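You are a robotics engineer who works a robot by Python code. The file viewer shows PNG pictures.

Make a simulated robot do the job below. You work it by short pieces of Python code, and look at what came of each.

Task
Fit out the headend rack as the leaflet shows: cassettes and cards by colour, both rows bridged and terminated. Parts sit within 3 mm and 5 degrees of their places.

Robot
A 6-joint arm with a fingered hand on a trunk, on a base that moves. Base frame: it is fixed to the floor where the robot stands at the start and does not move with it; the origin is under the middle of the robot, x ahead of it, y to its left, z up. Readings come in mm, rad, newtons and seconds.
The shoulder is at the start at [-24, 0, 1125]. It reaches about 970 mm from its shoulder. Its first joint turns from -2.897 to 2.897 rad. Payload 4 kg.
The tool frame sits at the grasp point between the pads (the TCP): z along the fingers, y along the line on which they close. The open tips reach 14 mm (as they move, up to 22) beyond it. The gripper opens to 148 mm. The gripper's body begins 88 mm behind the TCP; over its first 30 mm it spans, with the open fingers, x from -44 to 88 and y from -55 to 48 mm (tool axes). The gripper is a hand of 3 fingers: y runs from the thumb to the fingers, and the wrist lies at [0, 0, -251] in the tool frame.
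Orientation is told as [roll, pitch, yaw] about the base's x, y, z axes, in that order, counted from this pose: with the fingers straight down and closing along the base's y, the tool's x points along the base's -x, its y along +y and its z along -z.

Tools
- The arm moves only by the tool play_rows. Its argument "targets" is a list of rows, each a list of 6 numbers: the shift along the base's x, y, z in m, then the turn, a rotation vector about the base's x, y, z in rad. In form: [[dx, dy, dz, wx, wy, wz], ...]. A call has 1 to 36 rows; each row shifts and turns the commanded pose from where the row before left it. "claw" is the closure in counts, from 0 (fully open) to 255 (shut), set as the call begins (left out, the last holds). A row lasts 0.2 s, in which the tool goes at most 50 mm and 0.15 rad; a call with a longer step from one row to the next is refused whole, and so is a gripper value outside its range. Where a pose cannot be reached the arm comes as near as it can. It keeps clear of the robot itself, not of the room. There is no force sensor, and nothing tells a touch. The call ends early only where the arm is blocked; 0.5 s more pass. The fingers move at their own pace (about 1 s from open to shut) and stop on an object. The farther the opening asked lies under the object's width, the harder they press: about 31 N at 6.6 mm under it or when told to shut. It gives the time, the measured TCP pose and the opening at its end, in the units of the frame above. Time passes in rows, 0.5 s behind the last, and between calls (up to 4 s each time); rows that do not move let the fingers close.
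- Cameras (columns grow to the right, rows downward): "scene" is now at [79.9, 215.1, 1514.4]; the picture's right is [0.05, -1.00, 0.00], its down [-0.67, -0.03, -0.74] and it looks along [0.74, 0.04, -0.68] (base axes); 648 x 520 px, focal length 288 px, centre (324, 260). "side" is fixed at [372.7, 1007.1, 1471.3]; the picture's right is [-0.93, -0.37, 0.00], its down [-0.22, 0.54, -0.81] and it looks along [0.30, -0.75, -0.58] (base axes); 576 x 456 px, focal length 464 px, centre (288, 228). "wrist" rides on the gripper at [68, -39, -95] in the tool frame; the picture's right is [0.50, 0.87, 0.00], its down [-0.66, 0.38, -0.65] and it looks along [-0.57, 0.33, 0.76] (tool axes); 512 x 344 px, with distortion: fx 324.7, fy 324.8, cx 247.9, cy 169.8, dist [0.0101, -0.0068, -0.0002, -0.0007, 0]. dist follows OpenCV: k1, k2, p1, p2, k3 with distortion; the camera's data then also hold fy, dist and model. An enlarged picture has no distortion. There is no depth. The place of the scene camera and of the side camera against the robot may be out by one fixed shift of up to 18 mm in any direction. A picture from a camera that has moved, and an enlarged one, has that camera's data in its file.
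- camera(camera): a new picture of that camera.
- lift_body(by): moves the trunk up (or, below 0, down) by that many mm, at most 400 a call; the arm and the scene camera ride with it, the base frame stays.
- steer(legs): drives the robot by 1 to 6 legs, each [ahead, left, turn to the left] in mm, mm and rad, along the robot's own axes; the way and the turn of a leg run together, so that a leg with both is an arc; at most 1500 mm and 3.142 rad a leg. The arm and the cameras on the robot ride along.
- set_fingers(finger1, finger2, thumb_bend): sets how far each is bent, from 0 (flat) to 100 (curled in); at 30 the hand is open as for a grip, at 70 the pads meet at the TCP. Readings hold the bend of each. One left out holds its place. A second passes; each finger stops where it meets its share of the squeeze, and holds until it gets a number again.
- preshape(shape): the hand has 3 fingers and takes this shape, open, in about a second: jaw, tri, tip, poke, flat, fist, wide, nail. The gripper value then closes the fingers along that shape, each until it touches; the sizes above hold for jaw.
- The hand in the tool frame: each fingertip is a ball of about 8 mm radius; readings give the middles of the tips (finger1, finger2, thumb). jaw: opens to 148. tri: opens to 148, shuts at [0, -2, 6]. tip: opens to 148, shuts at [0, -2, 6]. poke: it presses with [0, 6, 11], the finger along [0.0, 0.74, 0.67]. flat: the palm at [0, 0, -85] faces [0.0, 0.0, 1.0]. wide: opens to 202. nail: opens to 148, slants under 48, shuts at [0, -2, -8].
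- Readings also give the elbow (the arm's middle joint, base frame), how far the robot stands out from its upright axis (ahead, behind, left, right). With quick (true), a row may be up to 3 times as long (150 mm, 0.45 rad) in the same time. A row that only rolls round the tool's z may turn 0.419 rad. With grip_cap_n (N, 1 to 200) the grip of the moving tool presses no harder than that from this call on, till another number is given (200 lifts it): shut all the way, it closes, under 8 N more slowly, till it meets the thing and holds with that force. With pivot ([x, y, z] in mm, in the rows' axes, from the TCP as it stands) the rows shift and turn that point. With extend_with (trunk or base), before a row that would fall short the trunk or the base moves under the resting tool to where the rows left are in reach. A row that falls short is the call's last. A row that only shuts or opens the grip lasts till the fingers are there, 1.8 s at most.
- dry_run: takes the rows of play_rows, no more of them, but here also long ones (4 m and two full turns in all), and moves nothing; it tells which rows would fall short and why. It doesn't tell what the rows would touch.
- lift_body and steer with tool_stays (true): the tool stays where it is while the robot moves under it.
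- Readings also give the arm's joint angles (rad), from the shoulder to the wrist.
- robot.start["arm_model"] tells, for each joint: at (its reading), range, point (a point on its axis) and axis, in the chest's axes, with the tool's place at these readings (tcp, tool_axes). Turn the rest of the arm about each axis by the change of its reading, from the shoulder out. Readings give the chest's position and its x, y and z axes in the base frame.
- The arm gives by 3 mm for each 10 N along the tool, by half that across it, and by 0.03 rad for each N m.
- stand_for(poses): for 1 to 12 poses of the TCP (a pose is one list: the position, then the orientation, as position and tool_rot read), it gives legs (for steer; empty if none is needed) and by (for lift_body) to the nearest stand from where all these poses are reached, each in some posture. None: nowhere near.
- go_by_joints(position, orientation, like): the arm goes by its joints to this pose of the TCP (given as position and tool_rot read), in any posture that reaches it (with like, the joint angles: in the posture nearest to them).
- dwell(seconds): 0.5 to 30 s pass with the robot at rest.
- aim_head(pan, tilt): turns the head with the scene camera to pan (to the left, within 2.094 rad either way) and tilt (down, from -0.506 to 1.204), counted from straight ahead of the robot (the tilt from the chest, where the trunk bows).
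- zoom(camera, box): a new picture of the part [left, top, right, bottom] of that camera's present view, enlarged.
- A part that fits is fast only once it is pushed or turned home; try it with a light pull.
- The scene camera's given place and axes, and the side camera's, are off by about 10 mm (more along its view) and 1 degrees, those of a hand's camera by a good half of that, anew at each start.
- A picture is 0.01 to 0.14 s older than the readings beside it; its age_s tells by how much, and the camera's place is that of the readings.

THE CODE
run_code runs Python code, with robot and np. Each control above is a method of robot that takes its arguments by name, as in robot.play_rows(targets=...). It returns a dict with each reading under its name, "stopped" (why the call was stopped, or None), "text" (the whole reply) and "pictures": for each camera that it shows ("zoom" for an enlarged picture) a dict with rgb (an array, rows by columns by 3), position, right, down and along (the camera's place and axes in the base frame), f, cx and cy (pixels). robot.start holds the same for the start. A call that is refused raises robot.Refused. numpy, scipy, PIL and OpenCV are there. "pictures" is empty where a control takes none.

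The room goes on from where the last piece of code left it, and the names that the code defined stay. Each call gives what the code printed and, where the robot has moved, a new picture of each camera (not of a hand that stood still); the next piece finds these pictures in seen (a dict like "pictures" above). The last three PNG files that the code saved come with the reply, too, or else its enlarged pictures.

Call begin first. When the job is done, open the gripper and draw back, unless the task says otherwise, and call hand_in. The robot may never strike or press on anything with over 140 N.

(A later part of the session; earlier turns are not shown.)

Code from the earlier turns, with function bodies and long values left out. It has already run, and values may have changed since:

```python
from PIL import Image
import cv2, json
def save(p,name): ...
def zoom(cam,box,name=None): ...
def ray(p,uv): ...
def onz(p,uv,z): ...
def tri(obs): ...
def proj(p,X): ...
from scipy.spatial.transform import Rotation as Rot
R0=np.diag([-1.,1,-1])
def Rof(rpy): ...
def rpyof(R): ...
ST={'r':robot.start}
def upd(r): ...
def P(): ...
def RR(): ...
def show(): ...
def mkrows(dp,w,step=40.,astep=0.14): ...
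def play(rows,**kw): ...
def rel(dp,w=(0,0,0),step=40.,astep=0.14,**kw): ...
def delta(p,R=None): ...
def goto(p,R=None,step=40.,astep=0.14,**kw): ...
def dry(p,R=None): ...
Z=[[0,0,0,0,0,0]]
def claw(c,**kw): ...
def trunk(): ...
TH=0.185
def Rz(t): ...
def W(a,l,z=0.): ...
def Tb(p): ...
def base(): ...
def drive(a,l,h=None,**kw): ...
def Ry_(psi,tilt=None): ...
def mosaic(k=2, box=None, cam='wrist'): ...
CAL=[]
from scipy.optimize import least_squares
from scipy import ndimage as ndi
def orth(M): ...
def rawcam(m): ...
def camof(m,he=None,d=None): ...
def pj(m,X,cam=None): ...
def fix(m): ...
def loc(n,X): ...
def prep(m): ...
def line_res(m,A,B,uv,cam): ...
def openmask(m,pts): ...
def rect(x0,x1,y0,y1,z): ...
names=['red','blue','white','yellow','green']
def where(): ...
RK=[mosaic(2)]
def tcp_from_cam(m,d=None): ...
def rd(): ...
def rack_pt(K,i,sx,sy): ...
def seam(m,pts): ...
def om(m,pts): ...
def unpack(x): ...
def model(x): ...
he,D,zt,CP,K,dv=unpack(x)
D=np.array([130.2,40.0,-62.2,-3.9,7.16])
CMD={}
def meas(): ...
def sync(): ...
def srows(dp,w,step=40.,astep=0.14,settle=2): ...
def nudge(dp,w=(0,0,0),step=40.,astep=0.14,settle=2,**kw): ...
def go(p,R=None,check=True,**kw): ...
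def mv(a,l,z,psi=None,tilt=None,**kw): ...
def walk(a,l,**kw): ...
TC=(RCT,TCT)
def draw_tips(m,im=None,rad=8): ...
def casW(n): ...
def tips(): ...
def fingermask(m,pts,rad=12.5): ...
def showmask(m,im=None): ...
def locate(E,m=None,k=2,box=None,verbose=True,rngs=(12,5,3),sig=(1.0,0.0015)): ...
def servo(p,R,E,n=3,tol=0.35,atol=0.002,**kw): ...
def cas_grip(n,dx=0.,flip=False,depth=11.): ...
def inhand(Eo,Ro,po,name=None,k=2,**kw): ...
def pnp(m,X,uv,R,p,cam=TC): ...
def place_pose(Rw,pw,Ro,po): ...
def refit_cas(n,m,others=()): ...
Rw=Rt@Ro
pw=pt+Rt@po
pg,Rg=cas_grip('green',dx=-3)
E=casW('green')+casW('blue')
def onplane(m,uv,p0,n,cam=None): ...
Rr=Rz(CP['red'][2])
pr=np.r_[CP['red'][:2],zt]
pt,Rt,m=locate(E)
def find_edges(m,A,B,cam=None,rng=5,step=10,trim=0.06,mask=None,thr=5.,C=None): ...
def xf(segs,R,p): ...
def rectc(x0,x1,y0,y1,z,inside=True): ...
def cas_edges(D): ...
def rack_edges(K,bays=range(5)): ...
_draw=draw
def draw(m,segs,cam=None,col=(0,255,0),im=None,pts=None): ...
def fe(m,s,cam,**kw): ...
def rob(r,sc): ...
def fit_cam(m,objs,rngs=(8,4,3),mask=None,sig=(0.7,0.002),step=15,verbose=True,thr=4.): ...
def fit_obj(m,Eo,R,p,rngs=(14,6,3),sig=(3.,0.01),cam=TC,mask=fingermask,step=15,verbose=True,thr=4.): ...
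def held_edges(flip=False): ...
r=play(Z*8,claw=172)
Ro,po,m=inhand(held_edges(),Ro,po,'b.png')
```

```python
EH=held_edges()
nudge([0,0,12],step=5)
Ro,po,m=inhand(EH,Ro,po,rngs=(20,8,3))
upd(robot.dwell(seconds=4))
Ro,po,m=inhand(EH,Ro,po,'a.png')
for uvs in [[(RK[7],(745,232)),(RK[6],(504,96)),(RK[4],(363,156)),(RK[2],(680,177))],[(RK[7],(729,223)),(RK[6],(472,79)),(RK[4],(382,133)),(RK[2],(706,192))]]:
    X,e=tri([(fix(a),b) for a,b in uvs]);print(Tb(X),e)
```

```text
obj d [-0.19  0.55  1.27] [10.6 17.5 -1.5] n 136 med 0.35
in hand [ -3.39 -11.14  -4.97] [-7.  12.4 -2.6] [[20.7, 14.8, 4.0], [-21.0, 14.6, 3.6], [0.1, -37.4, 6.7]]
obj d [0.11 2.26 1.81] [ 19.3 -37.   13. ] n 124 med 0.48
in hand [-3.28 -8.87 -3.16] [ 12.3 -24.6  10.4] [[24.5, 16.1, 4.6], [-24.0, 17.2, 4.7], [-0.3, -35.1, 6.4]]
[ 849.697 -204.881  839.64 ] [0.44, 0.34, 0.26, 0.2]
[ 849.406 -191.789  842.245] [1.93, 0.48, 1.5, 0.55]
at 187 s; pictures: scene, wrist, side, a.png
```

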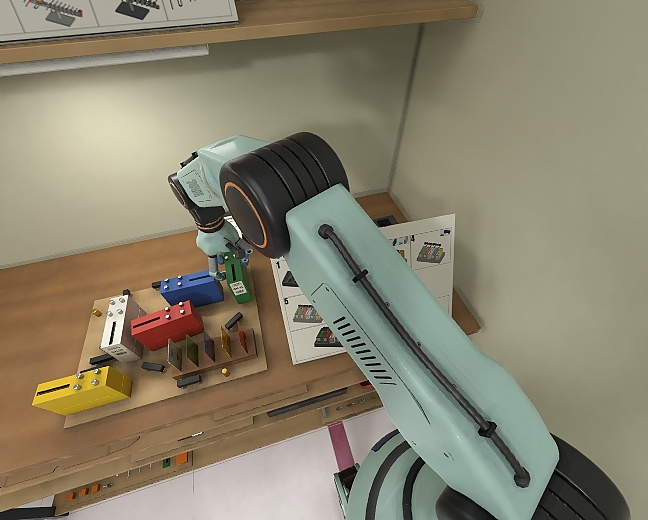

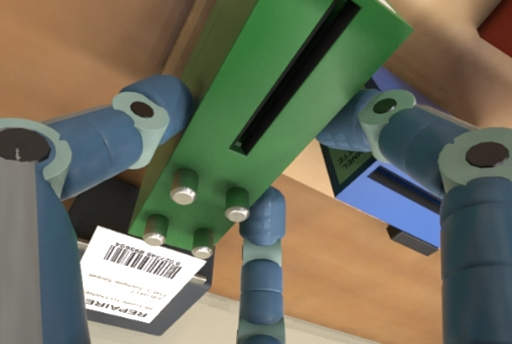

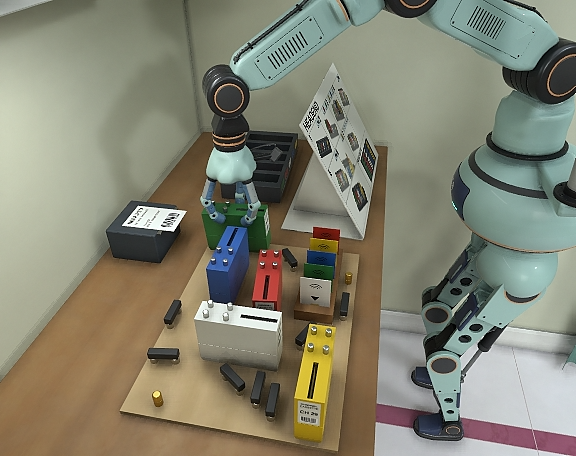

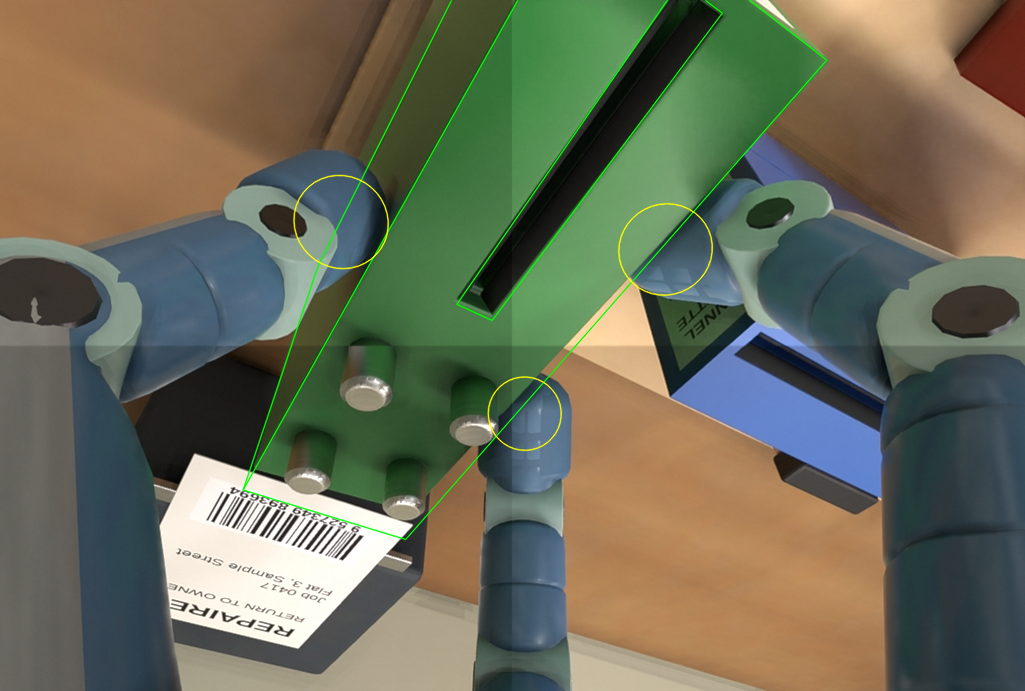

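```python
m=mosaic(2); save(m,'a.png'); print(ST['r']['fingertips'])
nudge([0,0,-7],step=3); print(ST['r']['fingertips'])
m=mosaic(2); save(m,'b.png')
r=upd(robot.set_fingers(finger1=48,finger2=48,thumb_bend=48)); upd(robot.dwell(seconds=1)); print(tips())
nudge([0,0,30],step=12)
m=mosaic(2); refit_cas('green',m,['blue']); refit_cas('green',m)
Image.fromarray(draw(m,casW('green')+casW('blue'),camof(m,None,m['d']))).save('c.png')
```

```text
[[24.5, 16.1, 4.6], [-24.0, 17.2, 4.7], [-0.3, -35.1, 6.4]]
[[24.5, 16.1, 4.6], [-24.0, 17.2, 4.7], [-0.2, -36.2, 6.7]]
r1 49.5 r2 49.5 rt 48.7 z [5.9 6.1 5.7] w 69.5
cam d [ 0.4  -1.42 -0.49] [-0.4 -0.1 -0.9] n 51 med 0.15
obj d [-0.88 -0.98 -0.01] [-0.  -0.   8.6] n 101 med 0.44
green [811.807 164.128 926.452] 0.03725219788186632
obj d [-0.    0.   -0.01] [-0. -0.  0.] n 101 med 0.44
green [811.807 164.128 926.452] 0.037256445510695846
at 192 s; pictures: scene, wrist, side, a.png, b.png, c.png
```

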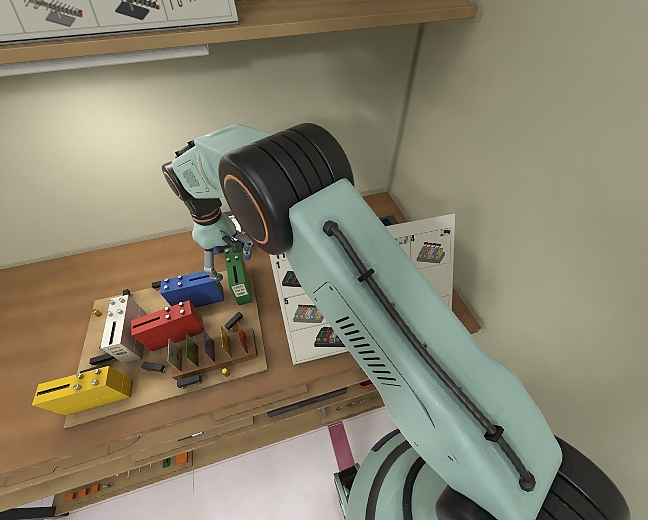

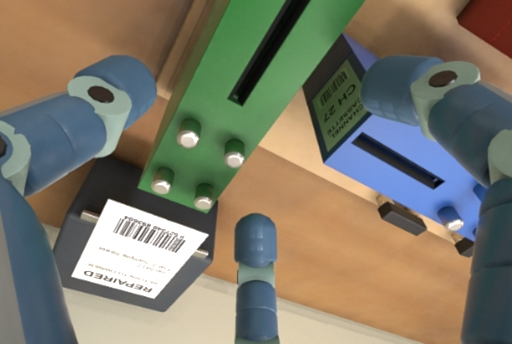

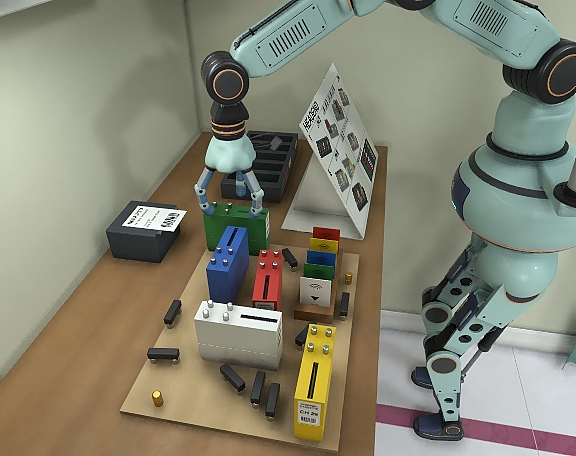

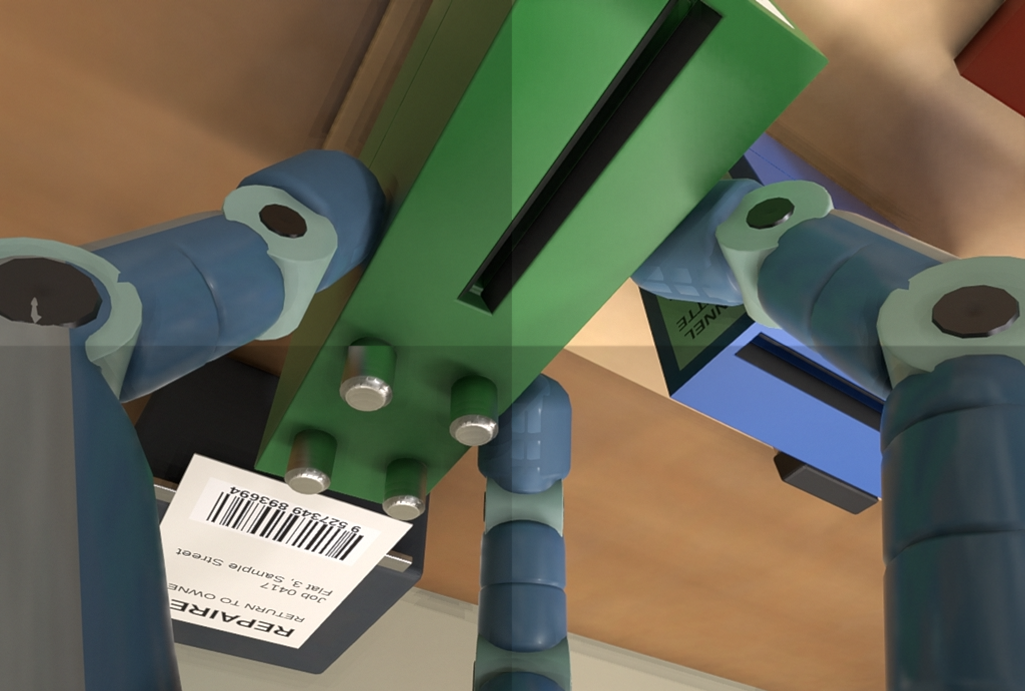

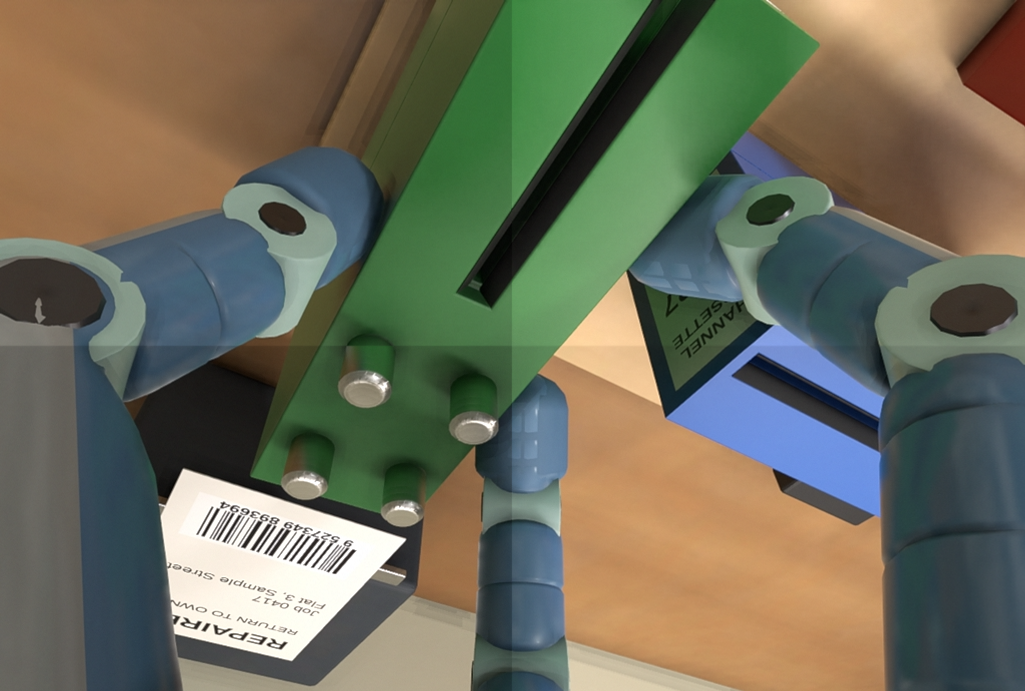

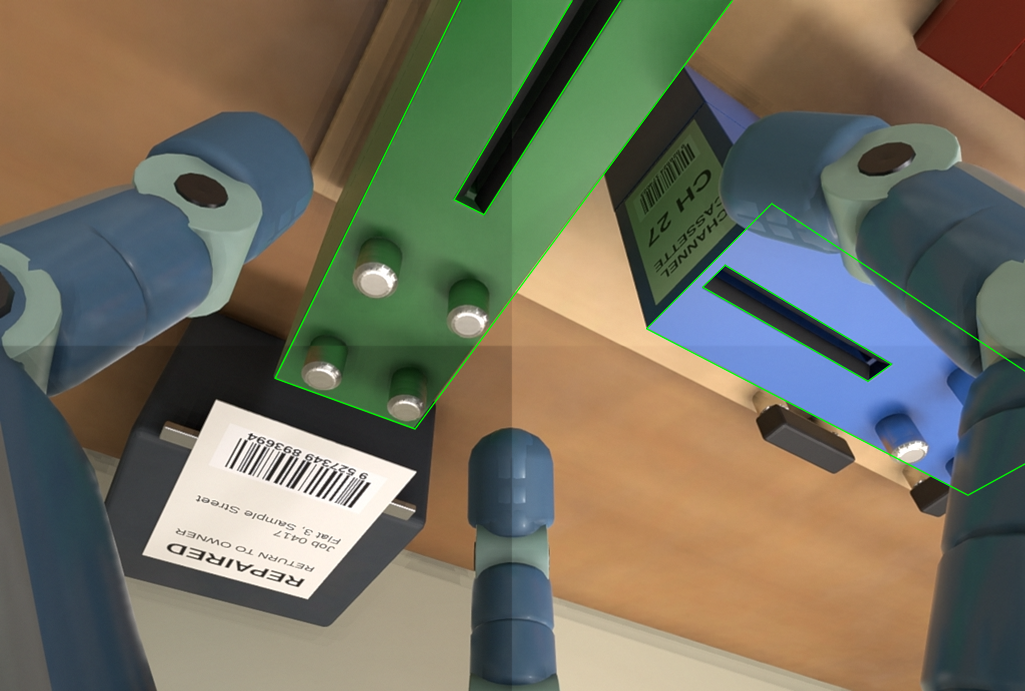

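```python
def sf(f1=None,f2=None,t=None,pr=True):
    kw={k:float(v) for k,v in [('finger1',f1),('finger2',f2),('thumb_bend',t)] if v is not None}
    r=upd(robot.set_fingers(**kw))
    if pr: print('sf',f1,f2,t,r['fingertips'],r['bend'],r['width'])
    return r
def wait(s,pr=False):
    r=upd(robot.dwell(seconds=s))
    if pr: print('wait',r['fingertips'],r['bend'],r['width'])
    return r
pg,Rg=cas_grip('green',dx=0,depth=13)
E=casW('green')+casW('blue')
pt,Rt,m=servo(pg+[0,0,35],Rg,E,n=1,tol=0.6,atol=0.004)
nudge(pg-pt,step=12)
pt,Rt,m=locate(E); Ro=Rt.T@Rz(CP['green'][2]); po=Rt.T@(np.r_[CP['green'][:2],zt]-pt); print(po)
sf(56,56,54); wait(0.6,True)
sf(58,58,70); wait(1,True); wait(2,True)
Ro,po,m=inhand(EH,Ro,po,'a.png')
```

```text
cam d [ 0.45 -1.49 -0.27] [-0.5  0.7 -0.8] n 150 med 0.33
 err [ 1.62 -1.73 -0.61] [-5.4  1.7  8.3]
cam d [ 1.26 -0.29  0.69] [-0.5  0.2  0.1] n 150 med 0.37
 err [ 0.17 -0.03 -0.53] [ 2.6  0.1 -0.2]
cam d [ 1.73  0.32 -0.54] [-1.   0.2  1.9] n 177 med 0.38
[  0.097 -10.243  -7.339]
sf 56 56 54 [[30.1, 16.4, 6.0], [-28.9, 16.4, 5.9], [0.0, -37.9, 5.7]] [55.0, 56.0, 54.0] 48.0
wait [[30.1, 16.4, 6.0], [-28.9, 16.4, 5.9], [0.2, -38.8, 7.7]] [55.0, 56.0, 55.0] 47.8
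sf 58 58 70 [[25.7, 15.0, 5.3], [-28.8, 14.1, 6.4], [-0.7, -37.0, 10.0]] [59.0, 58.0, 59.0] 42.7
wait [[25.7, 15.0, 5.3], [-28.8, 14.1, 6.4], [-0.7, -37.0, 10.0]] [59.0, 58.0, 59.0] 42.7
wait [[25.7, 15.0, 5.3], [-28.8, 14.1, 6.4], [-0.7, -37.0, 10.0]] [59.0, 58.0, 59.0] 42.7
obj d [ 0.2  -1.52  0.15] [-22.7   6.   12.7] n 78 med 0.5
in hand [  0.3  -11.76  -7.19] [-25.4   3.7  14.4] [[25.7, 15.0, 5.3], [-28.8, 14.1, 6.4], [-0.7, -37.0, 10.0]]
at 200 s; pictures: scene, wrist, side, a.png
```

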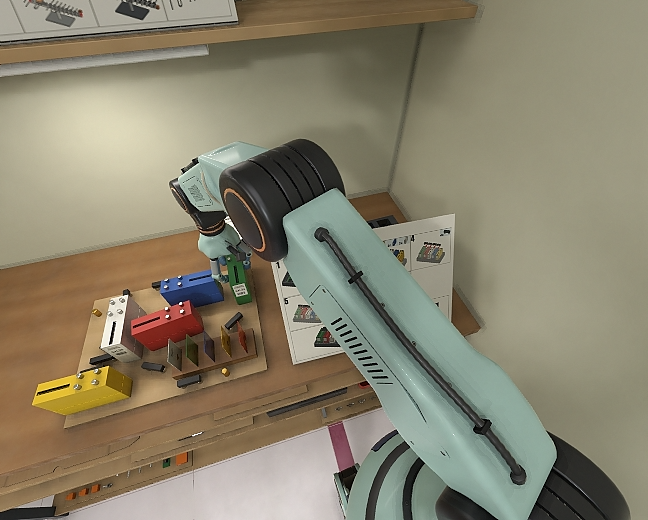

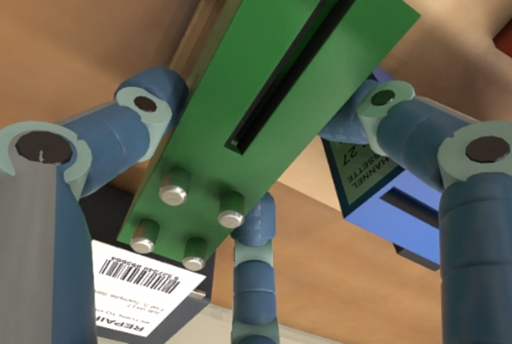

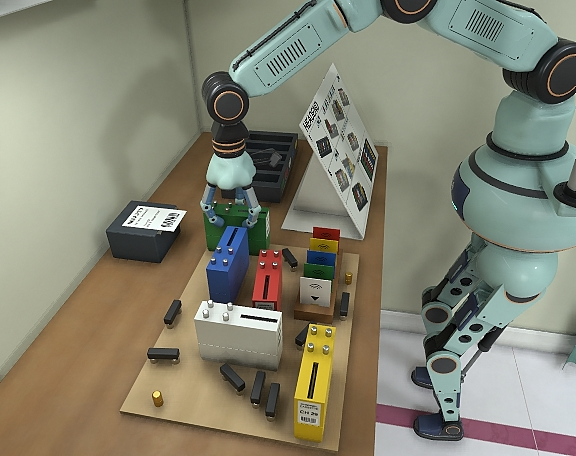

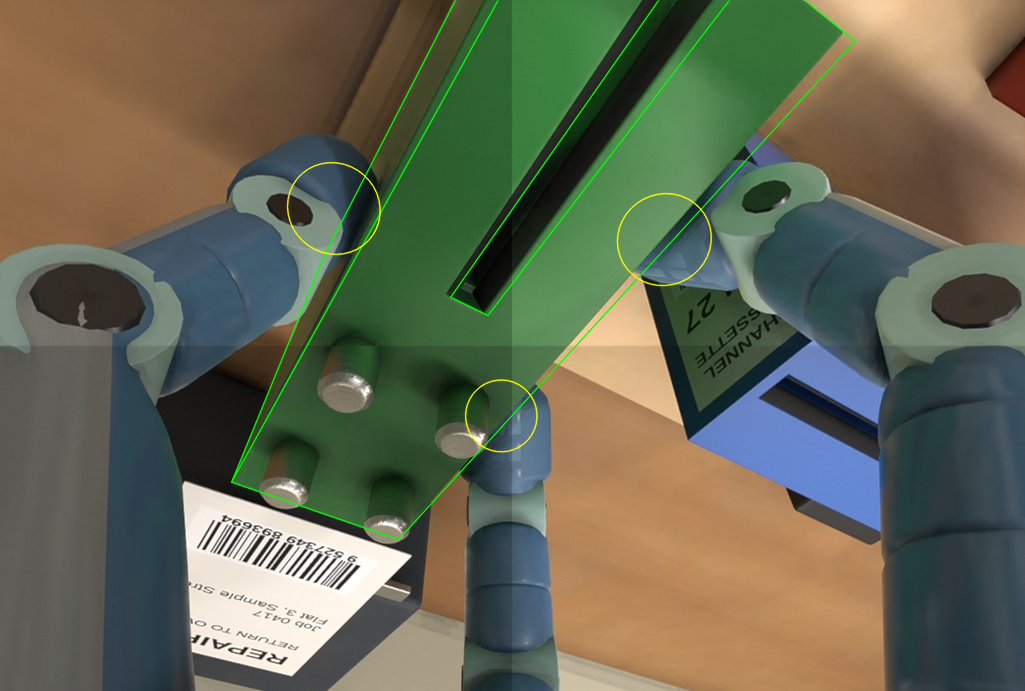

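```python
RNG=np.random.default_rng(0)
def coarse(m,Eo,R,p,cam=TC,rng=30,sig=(2.5,0.02),mask=fingermask,step=12,thr=3.5,n=400,tol=1.0):
    sg=np.r_[np.broadcast_to(sig[0],3),np.broadcast_to(sig[1],3)].astype(float)
    im=prep(m);H_,W_=im.shape[:2];X=[];N=[];Dn=[]
    for s in Eo:
        A,B=R@s[0]+p,R@s[1]+p
        if min(((A-cam[1])@cam[0])[2],((B-cam[1])@cam[0])[2])<15: continue
        a,b=pj(m,np.array([A,B]),cam);Ln=np.linalg.norm(b-a)
        if Ln<3: continue
        d=(b-a)/Ln;k=int(min(60,max(2,Ln/step)))
        t=(np.arange(k)+0.5)/k; X.append(A+t[:,None]*(B-A));Dn.append(np.tile(d,(k,1)))
    X=np.concatenate(X);Dn=np.concatenate(Dn);U=pj(m,X,cam)
    ok=(U[:,0]>3)&(U[:,0]<W_-4)&(U[:,1]>3)&(U[:,1]<H_-4)
    X,Dn,U=X[ok],Dn[ok],U[ok]
    if mask is not None: ok=~mask(m,U);X,Dn,U=X[ok],Dn[ok],U[ok]
    N=np.c_[-Dn[:,1],Dn[:,0]]
    J=np.zeros((len(X),6))
    for k in range(6):
        e=np.zeros(3);e[k%3]=1
        dX=e*0.01 if k<3 else np.cross(e*1e-4,X-p)
        J[:,k]=((pj(m,X+dX,cam)-U)*N).sum(1)/(0.01 if k<3 else 1e-4)*sg[k]
    ss=np.arange(-rng-1,rng+1.01,0.5);tt=np.arange(-2,2.1,1.)
    G=U[:,None,None,:]+ss[None,:,None,None]*N[:,None,None,:]+tt[None,None,:,None]*Dn[:,None,None,:]
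    V=np.stack([ndi.map_coordinates(im[...,c],[G[...,1],G[...,0]],order=1,mode='nearest') for c in range(3)],-1).mean(2)
    g=np.linalg.norm(V[:,2:]-V[:,:-2],axis=-1);s2=ss[1:-1]
    pk=(g==ndi.maximum_filter1d(g,7,axis=1))&(g>thr); g=np.where(pk,g,0)
    idx=np.argsort(-g,1)[:,:5]; S=s2[idx]; Gs=np.take_along_axis(g,idx,1); Wg=np.where(Gs>0,np.minimum(1,0.35+Gs/25),0); S=np.where(Gs>0,S,1e4)
    d=RNG.normal(size=(n,6))*RNG.uniform(0.2,1.2,(n,1)); d[0]=0
    for sc in [8,6,4,3,2,1.5,1.2,tol,tol]:
        r=S[None]-(d@J.T)[...,None]; w=Wg[None]*np.exp(-0.5*(r/sc)**2); j=w.argmax(2)[...,None]
        w=np.take_along_axis(w,j,2)[...,0]; t=np.take_along_axis(np.broadcast_to(S,r.shape),j,2)[...,0]; t=np.where(w>1e-6,t,0)
        A=np.einsum('ni,ij,ik->njk',w,J,J)/sc**2+np.eye(6); b=np.einsum('ni,ij->nj',w*t,J)/sc**2
        d=np.linalg.solve(A,b[...,None])[...,0]
    r=S[None]-(d@J.T)[...,None]; score=(Wg[None]*np.exp(-0.5*(r/tol)**2)).max(2).sum(1)-0.5*(d**2).sum(1)
    k=score.argmax(); dd=d[k]*sg; m['score']=(round(float(score[k]),1),len(X))
    return Rot.from_rotvec(dd[3:]).as_matrix()@R,p+dd[:3]
def track(m,Eo,R,p,cam=TC,rng=35,sig=(2.5,0.02),mask=fingermask,fsig=None,verbose=False,thr=4.):
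    R,p=coarse(m,Eo,R,p,cam,rng,sig,mask,tol=1.5)
    R,p=coarse(m,Eo,R,p,cam,10,(np.array(sig[0])/3,np.array(sig[1])/3),mask,n=100)
    return fit_obj(m,Eo,R,p,rngs=(3,2.5),sig=sig if fsig is None else fsig,cam=cam,mask=mask,verbose=verbose,thr=thr)
def inhand(Eo,Ro,po,name=None,k=2,m=None,box=None,**kw):
    m=mosaic(k,box) if m is None else m
    Ro,po=track(m,Eo,Ro,po,**kw)
    Rn=R0 if (Ro@R0)[0,0]>0 else R0@Rz(np.pi)
    print('in hand',po.round(2),(Rot.from_matrix(Ro@Rn.T).as_rotvec()*1000).round(1),'score',m['score'],ST['r']['fingertips'])
    if name: Image.fromarray(draw_tips(m,draw(m,xf(Eo,Ro,po),TC,pts=m['pts']))).save(name)
    return Ro,po,m
Ro,po,m=inhand(EH,R0.copy(),np.array([0,-11,-7.]),'a.png',m=m)
nudge([0,0,10],step=5)
Ro,po,m=inhand(EH,Ro,po)
wait(5)
Ro,po,m=inhand(EH,Ro,po,'b.png'); print(m['eres'])
```

```text
in hand [  0.1  -12.6   -6.73] [-34.2  -1.3   2.6] score (135.1, 174) [[25.7, 15.0, 5.3], [-28.8, 14.1, 6.4], [-0.7, -37.0, 10.0]]
in hand [  0.12 -13.74  -5.71] [-79.    7.9 -12.9] score (143.4, 170) [[26.4, 13.1, 4.7], [-26.7, 13.5, 5.0], [-0.1, -36.8, 11.4]]
in hand [  0.11 -13.74  -5.71] [-79.   8. -13.] score (144.8, 171) [[26.4, 13.1, 4.7], [-26.7, 13.5, 5.0], [-0.1, -36.8, 11.4]]
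[(0, 24, 0.35), (1, 7, -0.29), (2, 22, -0.45), (3, 1, 0.69), (4, 21, -0.17), (5, 4, 0.34), (6, 23, 0.45), (8, 13, -0.01), (9, 13, 0.02)]
at 206 s; pictures: scene, wrist, side, a.png, b.png
```

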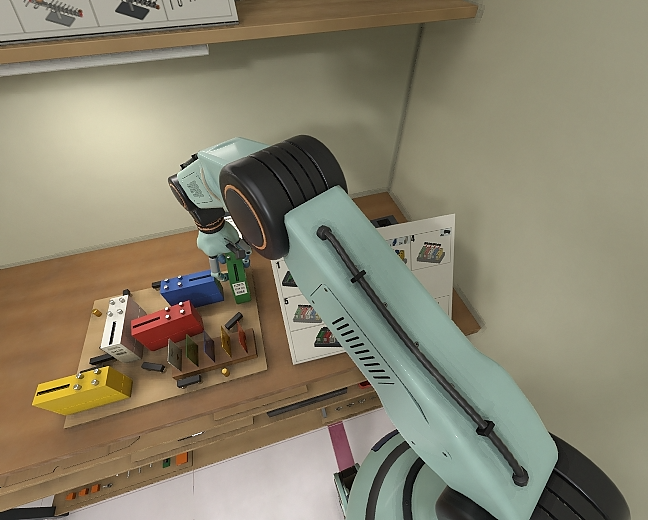

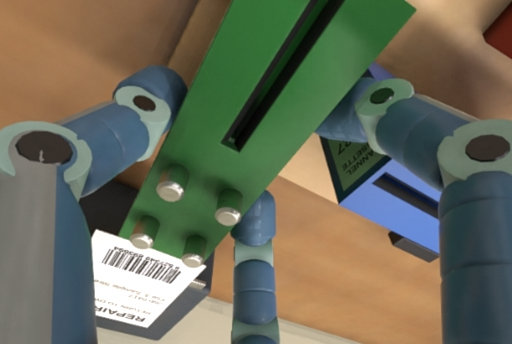

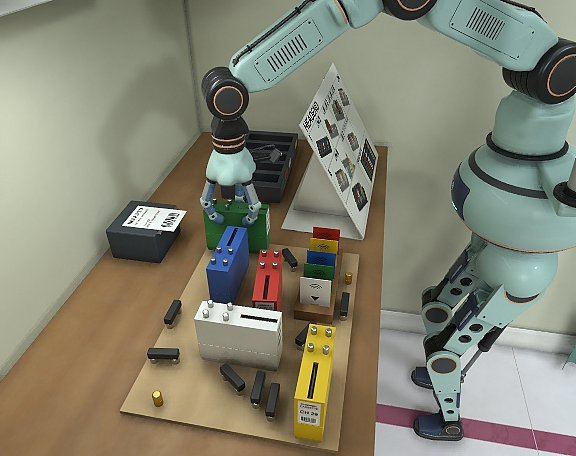

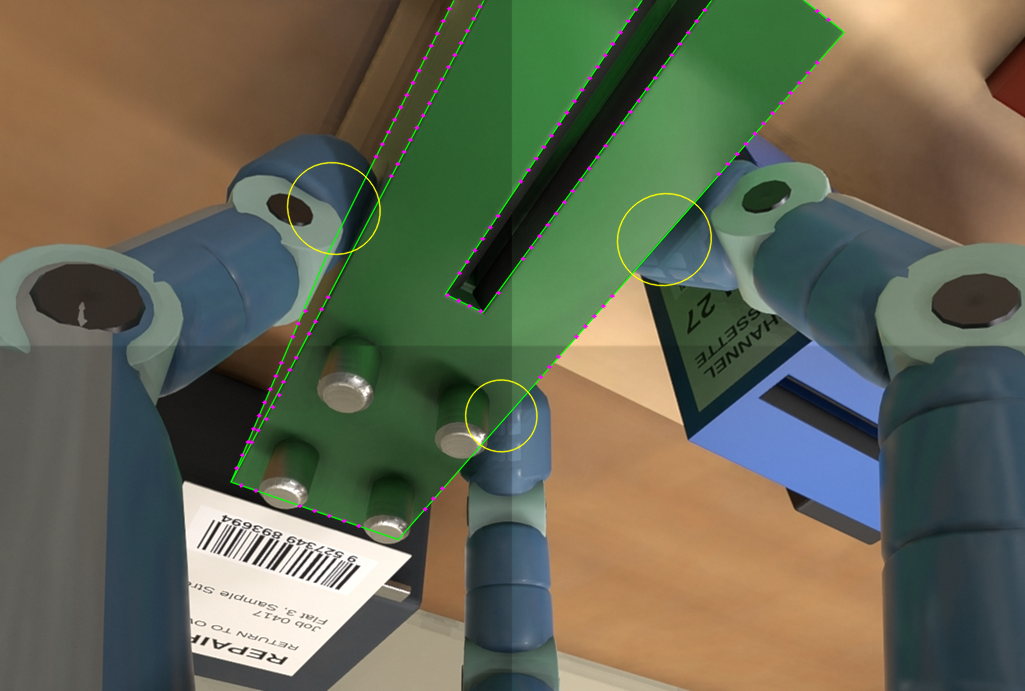

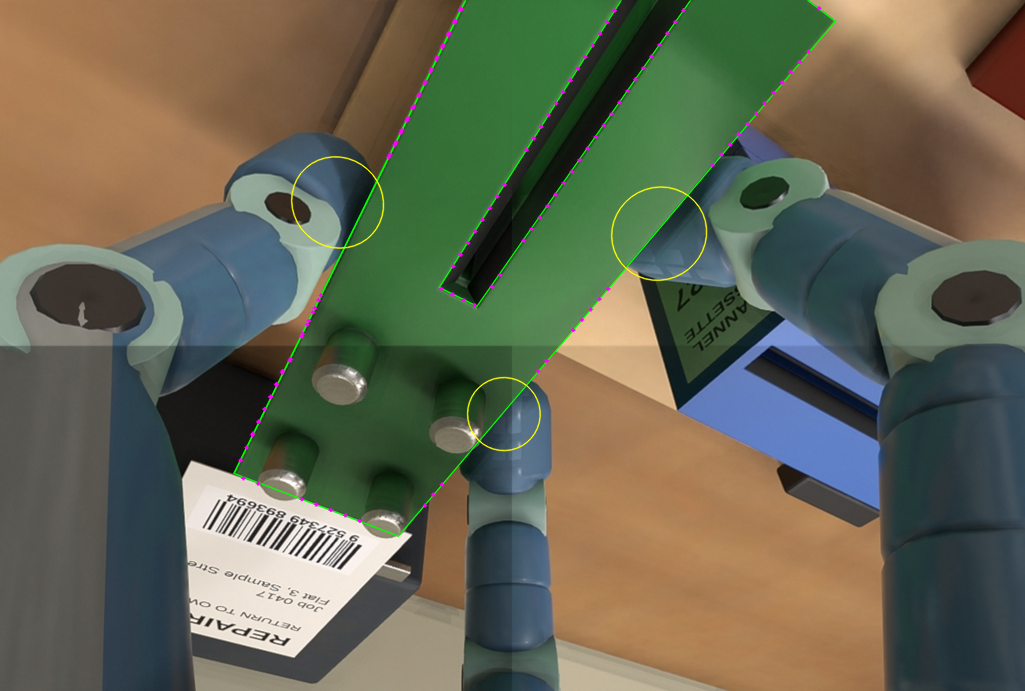

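```python
def box_edges(x0,x1,y0,y1,z0,z1,R,p,campos):
    # visible edges of a box, in object frame
    c=R.T@(campos-p); lo=np.array([x0,y0,z0]);hi=np.array([x1,y1,z1]);out=[]
    vis={(k,s):(c[k]>hi[k] if s else c[k]<lo[k]) for k in range(3) for s in (0,1)}
    for k in range(3):
        i,j=[q for q in range(3) if q!=k]
        for si in (0,1):
            for sj in (0,1):
                if vis[(i,si)] or vis[(j,sj)]:
                    A=np.zeros(3);A[i]=(hi if si else lo)[i];A[j]=(hi if sj else lo)[j];B=A.copy();A[k]=lo[k];B[k]=hi[k];out.append((A,B))
    return out
def cas_box(R,p,campos): return box_edges(-65.1,65.1,-20,20,-90,0,R,p,campos)+rect(D[2],D[3],-D[4]/2,D[4]/2,0)
def look(cam,X,k,name=None,cor=None):
    s=robot.camera(camera=cam)['pictures'][cam]; Wd,Ht=s['rgb'].shape[1],s['rgb'].shape[0]
    Rc,pc=rawcam(s)
    if cor is not None: Rc,pc=camof(s,cor)
    c=Rc.T@(np.array(X)-pc); u=s['cx']+s['f']*c[0]/c[2]; v=s['cy']+s['f']*c[1]/c[2]
    w,h=Wd/k,Ht/k; l=min(max(0,u-w/2),Wd-w); t=min(max(0,v-h/2),Ht-h)
    z=zoom(cam,[l,t,l+w,t+h],name); return z
def fit_ext(ms,Efun,he0=np.zeros(6),rng=25,sig=(10,0.015)):
    # mount correction (camera frame) of an outside camera from known static edges
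    he=he0.copy()
    m=ms[0]; cam=camof(m,he); E=Efun(cam[1]); c=np.mean([s[0] for s in E],0)
    R,p=coarse(m,[(s[0]-c,s[1]-c) for s in E],np.eye(3),c,cam,rng=rng,sig=(sig[0],sig[1]),mask=None,n=1500,tol=1.5); print(m['score'])
    # world X -> R(X-c)+p  equals moving camera by inverse
    Rc=R.T@cam[0]; pc=R.T@(cam[1]-p)+c; R0_,p0_=rawcam(m); he=np.r_[R0_.T@(pc-p0_),Rot.from_matrix(R0_.T@Rc).as_rotvec()]
    for rg in (5,3,2.5):
        obs=[(m,s,fe(m,s,camof(m,he),rng=rg,step=10,thr=4)) for m in ms for s in Efun(camof(m,he)[1])];obs=[o for o in obs if len(o[2])]
        s_=least_squares(lambda h:np.r_[rob(np.concatenate([line_res(m,s[0],s[1],uv,camof(m,h)) for m,s,uv in obs]),0.6),h[:3]/20,h[3:]/0.03],he,x_scale='jac');he=s_.x
    print(he,len(s_.fun),np.median(abs(s_.fun))); return he
def statE(ns):
    def f(cp):
        out=[]
        for n in ns:
            R=Rz(CP[n][2]);p=np.r_[CP[n][:2],zt]; out+=xf(cas_box(R,p,cp),R,p)
        return out
    return f
sA=look('scene',W(720,320,900),2.6)
HS=fit_ext([sA],statE(['red','blue','white','yellow']))
Image.fromarray(draw(sA,statE(names)(sA['position']),camof(sA,HS))).save('a.png')
sB=look('side',W(750,200,900),1.6); sC=look('side',W(843,-200,865),5); sD=look('side',W(700,380,900),3)
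HD=fit_ext([sB,sC,sD],lambda cp:statE(['red','blue','white','yellow'])(cp)+rack_edges(K))
Image.fromarray(draw(sB,statE(names)(sB['position'])+rack_edges(K),camof(sB,HD))).save('b.png')
g=look('scene',W(810,165,900),6,cor=HS)
pt,Rt=meas(); Rw=Rt@Ro; pw=pt+Rt@po
cam=camof(g,HS); Eo=cas_box(Rw,pw,cam[1])
R2,p2=track(g,Eo,Rw,pw,cam,rng=15,sig=(1.0,[0.03,0.01,0.01]),mask=None)
print(Tb(pw),Tb(Rot.from_matrix(Rw@Rz(-TH)).as_rotvec()),Tb(p2),Tb(Rot.from_matrix(R2@Rz(-TH)).as_rotvec()),g['score'])
Image.fromarray(draw(g,xf(Eo,R2,p2),cam)).save('c.png')
```

```text
(215.5, 275)
[14.654  8.737 14.706  0.011 -0.016  0.003] 326 0.11815127011550212
(201.2, 286)
[ 0.317  8.267  6.762 -0.007  0.001  0.007] 1034 0.2565916124378811
[810.49  159.68  934.246] [0.077 0.009 0.05 ] [810.91  160.822 933.937] [0.069 0.013 0.052] (76.2, 125)
at 206 s; pictures: a.png, b.png, c.png
```

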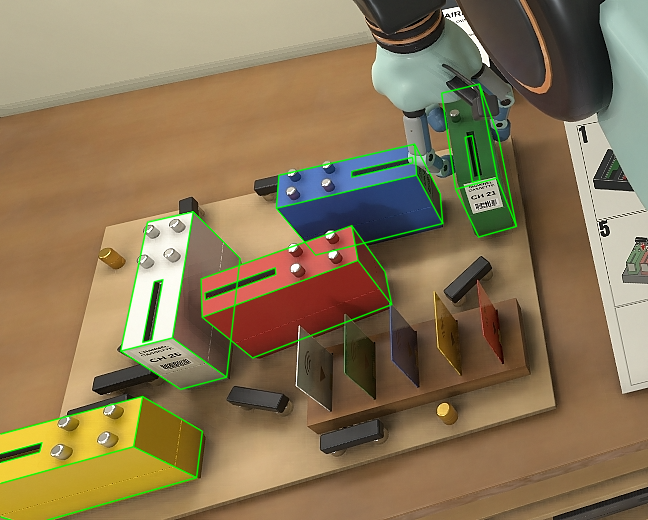

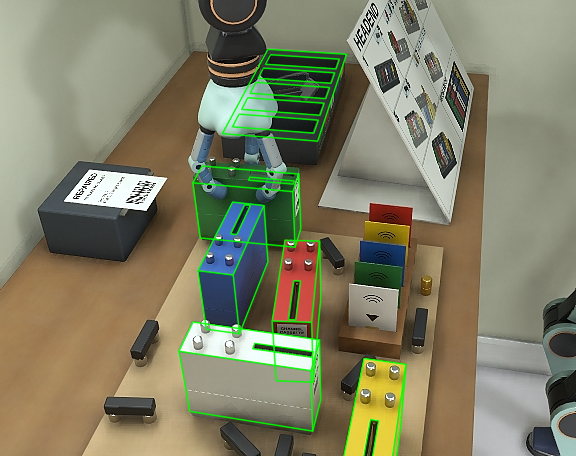

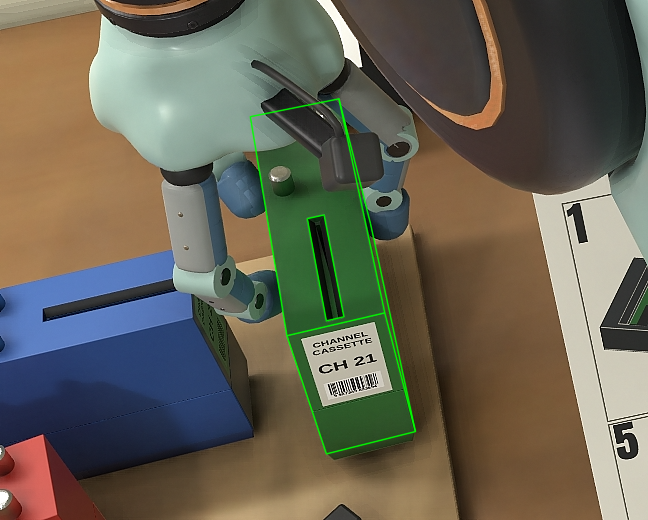

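```python
ZS=934.6
def bay(i,z=ZS): return np.r_[np.array(K[:2])+(Rz(K[2])@[0,(2-i)*K[8],0])[:2],z]
RB=Rz(K[2])
Ro=Rot.from_rotvec([0.007,0,0]).as_matrix()@Ro
def carry(Rw,pw,**kw):
    p,R=place_pose(Rw,pw,Ro,po); return go(p,R,**kw)
sync()
nudge([0,0,70],step=15)
carry(RB,W(825,100,1005),step=20,astep=0.05)
carry(RB,bay(0,985),step=25,settle=4)
Ro1,po1,m=inhand(EH,Ro,po)
def locate2(m,E,sig=(1.0,0.0015),mask=fingermask,rng=14):
    cam=camof(m); c=cam[1].copy(); Eo=[tuple(A-c for A in s) for s in E]
    R,p=coarse(m,Eo,np.eye(3),c,cam,rng=rng,sig=sig,mask=mask,n=200,tol=1.2)
    R,p=fit_obj(m,Eo,R,p,rngs=(3,2.5),sig=(sig[0]*0.5,sig[1]*0.5),cam=cam,mask=mask,verbose=False,thr=3)
    Rc=R.T@cam[0]; pc=R.T@(cam[1]-p)+c
    m['d']=np.r_[pc-cam[1],Rot.from_matrix(R.T).as_rotvec()]
    return tcp_from_cam(m,m['d'])
def hullmask(X,pad=6):
    def f(m,pts):
        h=cv2.convexHull(pj(m,X,TC).astype(np.float32))
        return fingermask(m,pts)|np.array([cv2.pointPolygonTest(h,(float(u),float(v)),True)>-pad for u,v in pts],bool)
    return f
def cas_hull(Ro,po): return np.array([Ro@np.array([x,y,z])+po for x in (-65,65) for y in (-20,20) for z in (-95,9)])
pt,Rt=locate2(m,rack_edges(K),mask=hullmask(cas_hull(Ro,po))); print(m['d'],m['score'])
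pw=pt+Rt@po;Rw=Rt@Ro
print('top',RB.T@(pw-bay(0)),'bottom',RB.T@(pw+Rw@[0,0,-95]-bay(0,K[3])),Rot.from_matrix(RB.T@Rw).as_rotvec())
Image.fromarray(draw(m,rack_edges(K),camof(m,None,m['d']),im=draw(m,xf(EH,Ro1,po1),TC,col=(255,255,0)),pts=m['pts'])).save('a.png')
sd=look('side',bay(0,900),5,cor=HD); Image.fromarray(draw(sd,xf(cas_box(Rw,pw,sd['position']),Rw,pw)+rack_edges(K,[0]),camof(sd,HD))).save('b.png')
```

```text
in hand [  0.08 -13.81  -5.65] [-71.9  14.6 -21.6] score (149.5, 170) [[26.4, 13.1, 4.7], [-26.7, 13.5, 5.0], [-0.1, -36.8, 11.4]]
[ 0.273  0.84  -0.133  0.    -0.     0.   ] (62.9, 69)
top [-0.601  1.193 51.411] bottom [-0.412  1.232 25.297] [ 0.    -0.002 -0.004]
at 214 s; pictures: scene, wrist, side, a.png, b.png
```

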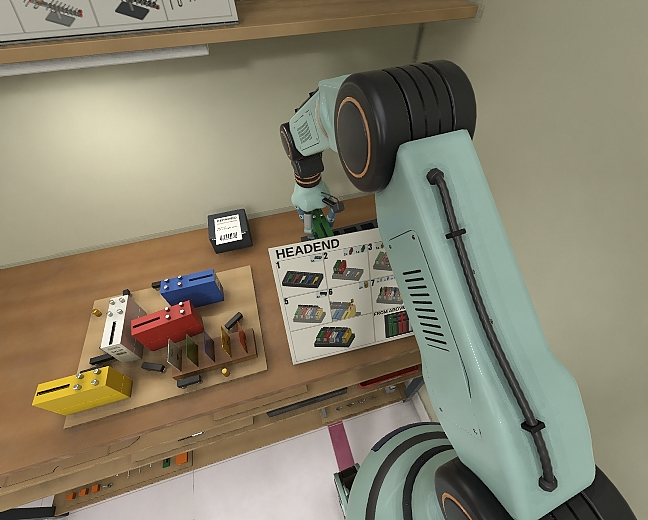

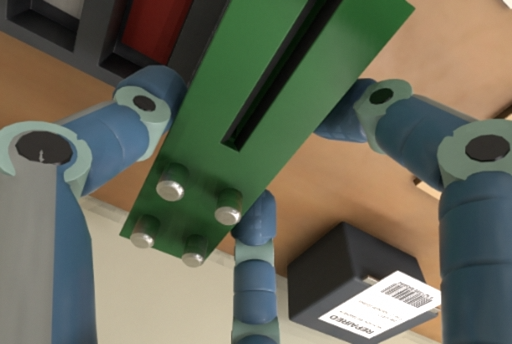

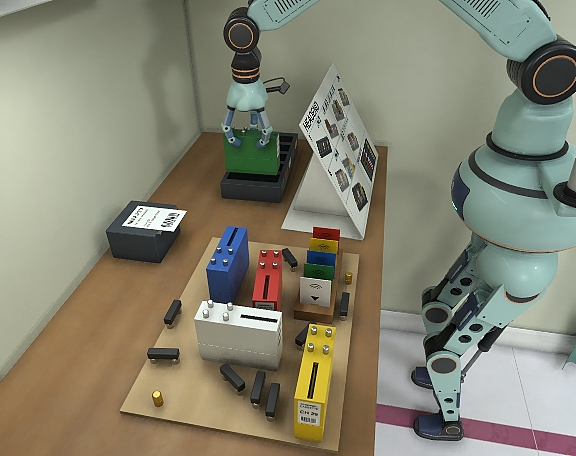

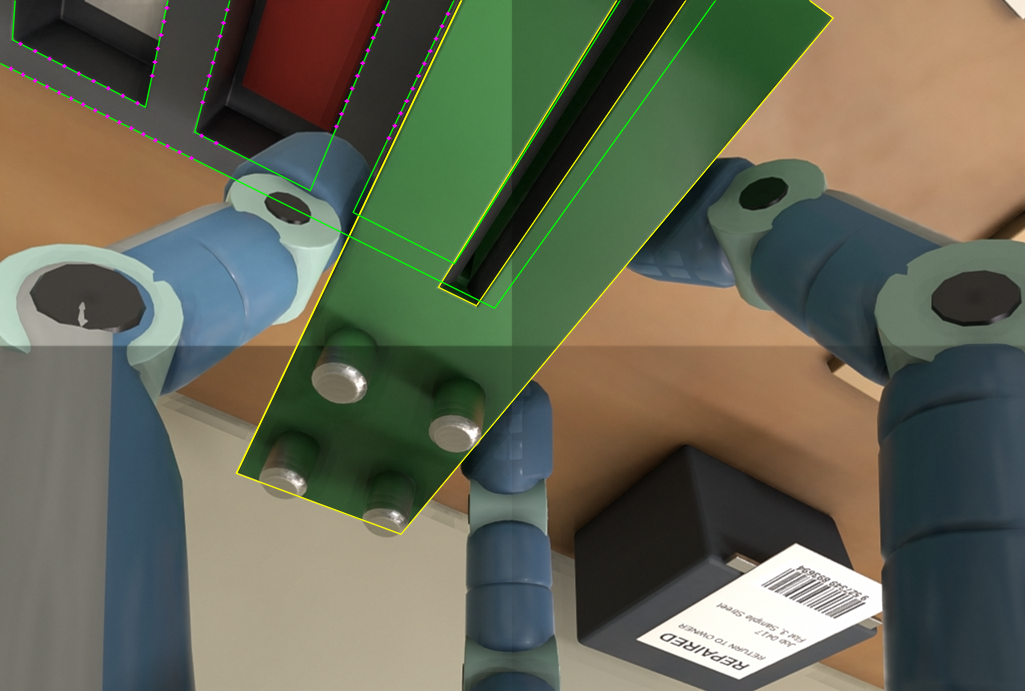

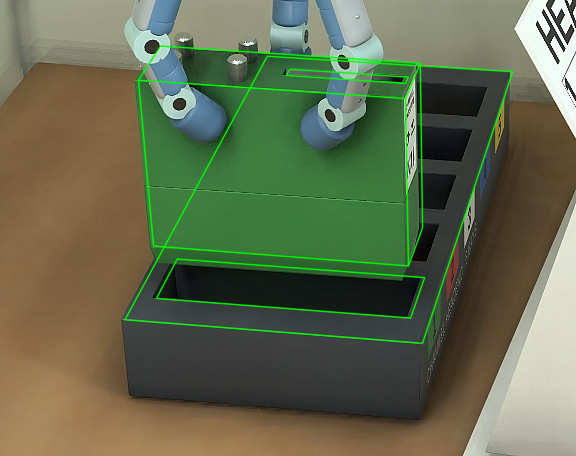

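```python
def cas_state(i,name=None,extraE=[],bays=None):
    global Ro,po
    Ro,po,m=inhand(EH,Ro,po,rng=20,sig=(1.5,0.012))
    E=rack_edges(K,range(5) if bays is None else bays)+extraE
    pt,Rt=locate2(m,E,mask=hullmask(cas_hull(Ro,po)))
    pw=pt+Rt@po;Rw=Rt@Ro
    print('  top',(RB.T@(pw-bay(i))).round(2),'bottom',(RB.T@(pw+Rw@[0,0,-95]-bay(i,K[3]))).round(2),'rot',(Rot.from_matrix(RB.T@Rw).as_rotvec()*1000).round(1),'tcp-cmd',(RB.T@(pt-CMD['p'])).round(1),m['score'])
    if name: Image.fromarray(draw(m,E,camof(m,None,m['d']),im=draw(m,xf(EH,Ro,po),TC,col=(255,255,0)),pts=m['pts'])).save(name)
    return pt,Rt,pw,Rw
def cas_to(i,h,st,step=8):
    pt,Rt,pw,Rw=st
    p,R=place_pose(RB,bay(i,K[3]+95+h),Ro,po)
    nudge(p-pt,Rot.from_matrix(R@Rt.T).as_rotvec(),step=step,settle=3)
Ro,po=Ro1,po1
st=cas_state(0); cas_to(0,6,st)
st=cas_state(0); cas_to(0,2,st)
st=cas_state(0,'a.png')
sd=look('side',bay(0,890),6,cor=HD,name='b.png')
```

```text
in hand [  0.08 -13.81  -5.65] [-71.9  14.6 -21.6] score (150.7, 171) [[26.4, 13.1, 4.7], [-26.7, 13.5, 5.0], [-0.1, -36.8, 11.4]]
  top [-0.57  1.11 51.36] bottom [-1.02  1.14 25.24] rot [0.4 4.8 4.8] tcp-cmd [-0.5  1.2  1. ] (62.9, 69)
in hand [  0.11 -13.82  -5.69] [-71.5  15.1 -22.1] score (149.7, 171) [[26.4, 13.1, 4.7], [-26.7, 13.5, 5.0], [-0.1, -36.8, 11.4]]
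  top [ 0.45 -0.02 32.83] bottom [-0.16 -0.07  6.72] rot [-0.5  6.3  6.7] tcp-cmd [-0.2  1.2  1.7] (63.3, 67)
in hand [  0.1  -13.82  -5.67] [-71.4  15.4 -22.1] score (152.7, 171) [[26.4, 13.1, 4.7], [-26.7, 13.5, 5.0], [-0.1, -36.8, 11.4]]
  top [-1.03 -0.42 28.1 ] bottom [-0.93 -0.6   1.98] rot [-1.9 -1.  -3.7] tcp-cmd [-1.2  0.7  1.7] (60.9, 64)
at 217 s; pictures: scene, wrist, side, a.png, b.png
```

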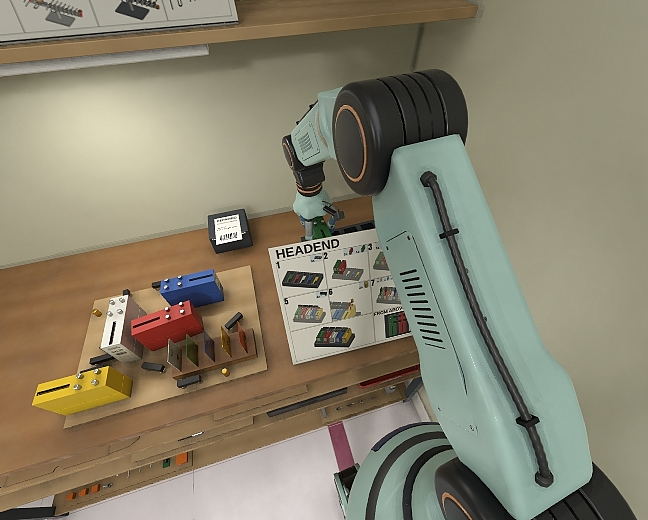

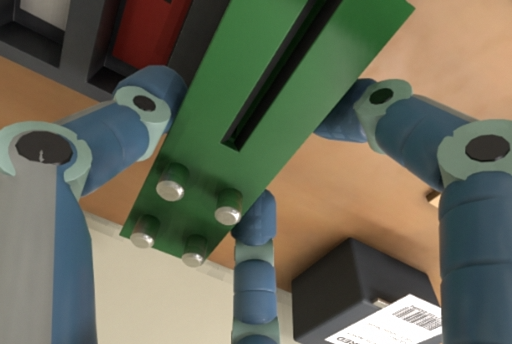

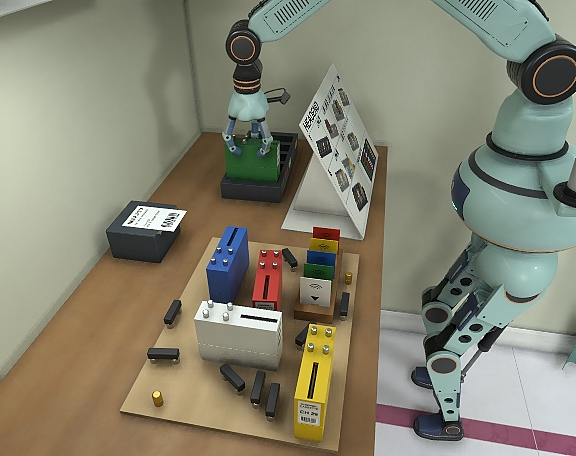

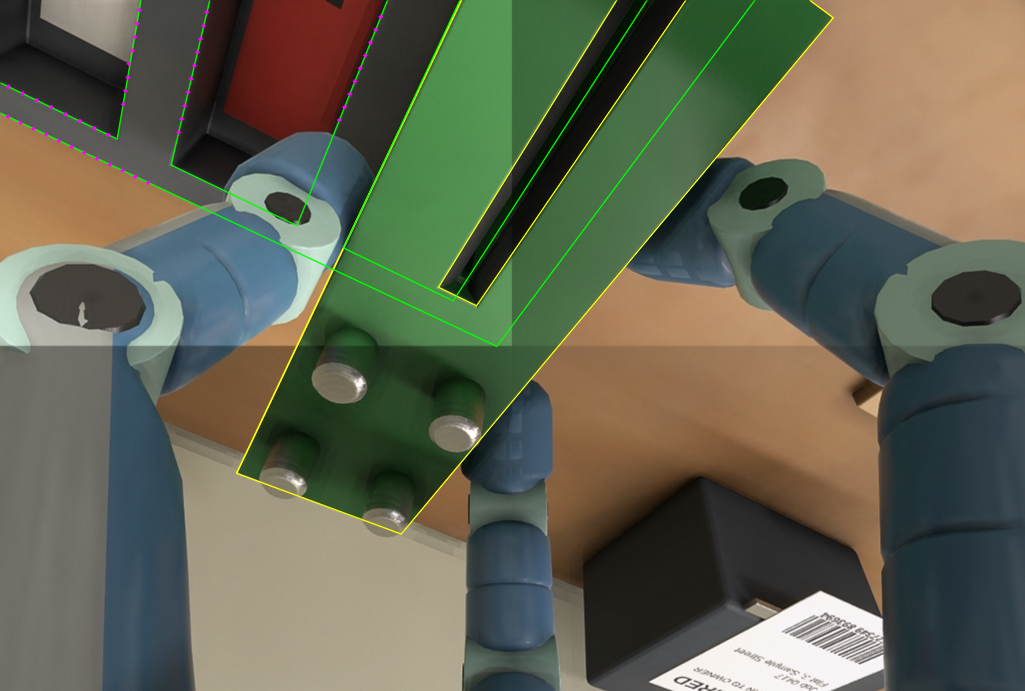

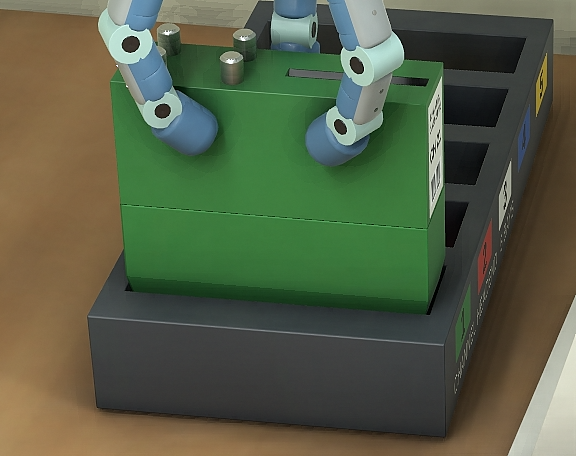

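```python
nudge(RB@[0.6,0.4,-8],step=4,settle=3); st=cas_state(0)
nudge([0,0,-8],step=4,settle=3); st=cas_state(0)
nudge([0,0,-5],step=3,settle=3); st=cas_state(0,'a.png')
sd=look('side',bay(0,890),6,cor=HD,name='b.png')
```

```text
in hand [  0.14 -13.81  -5.71] [-68.3  18.7 -26.1] score (151.9, 171) [[26.4, 13.1, 4.7], [-26.7, 13.5, 5.0], [-0.1, -36.8, 11.4]]
  top [-0.03  0.37 20.67] bottom [-0.22 -0.15 -5.44] rot [-5.5  2.1  0. ] tcp-cmd [-0.7  1.1  2.2] (63.1, 68)
in hand [  0.13 -13.83  -5.66] [-68.6  20.6 -26.1] score (153.0, 169) [[26.4, 13.1, 4.7], [-26.7, 13.5, 5.0], [-0.1, -36.8, 11.4]]
  top [-0.19 -0.67 11.3 ] bottom [ -0.43  -1.2  -14.82] rot [-5.6  2.5  0.5] tcp-cmd [-0.9  0.1  0.9] (64.4, 66)
in hand [  0.13 -13.79  -5.58] [-68.9  16.6 -26.1] score (154.4, 171) [[26.4, 13.1, 4.7], [-26.7, 13.5, 5.0], [-0.1, -36.8, 11.4]]
  top [-0.19  0.48  7.53] bottom [ -0.16  -0.03 -18.58] rot [-5.3 -0.3 -0.3] tcp-cmd [-0.9  1.2  2.2] (65.0, 67)
at 221 s; pictures: scene, wrist, side, a.png, b.png
```

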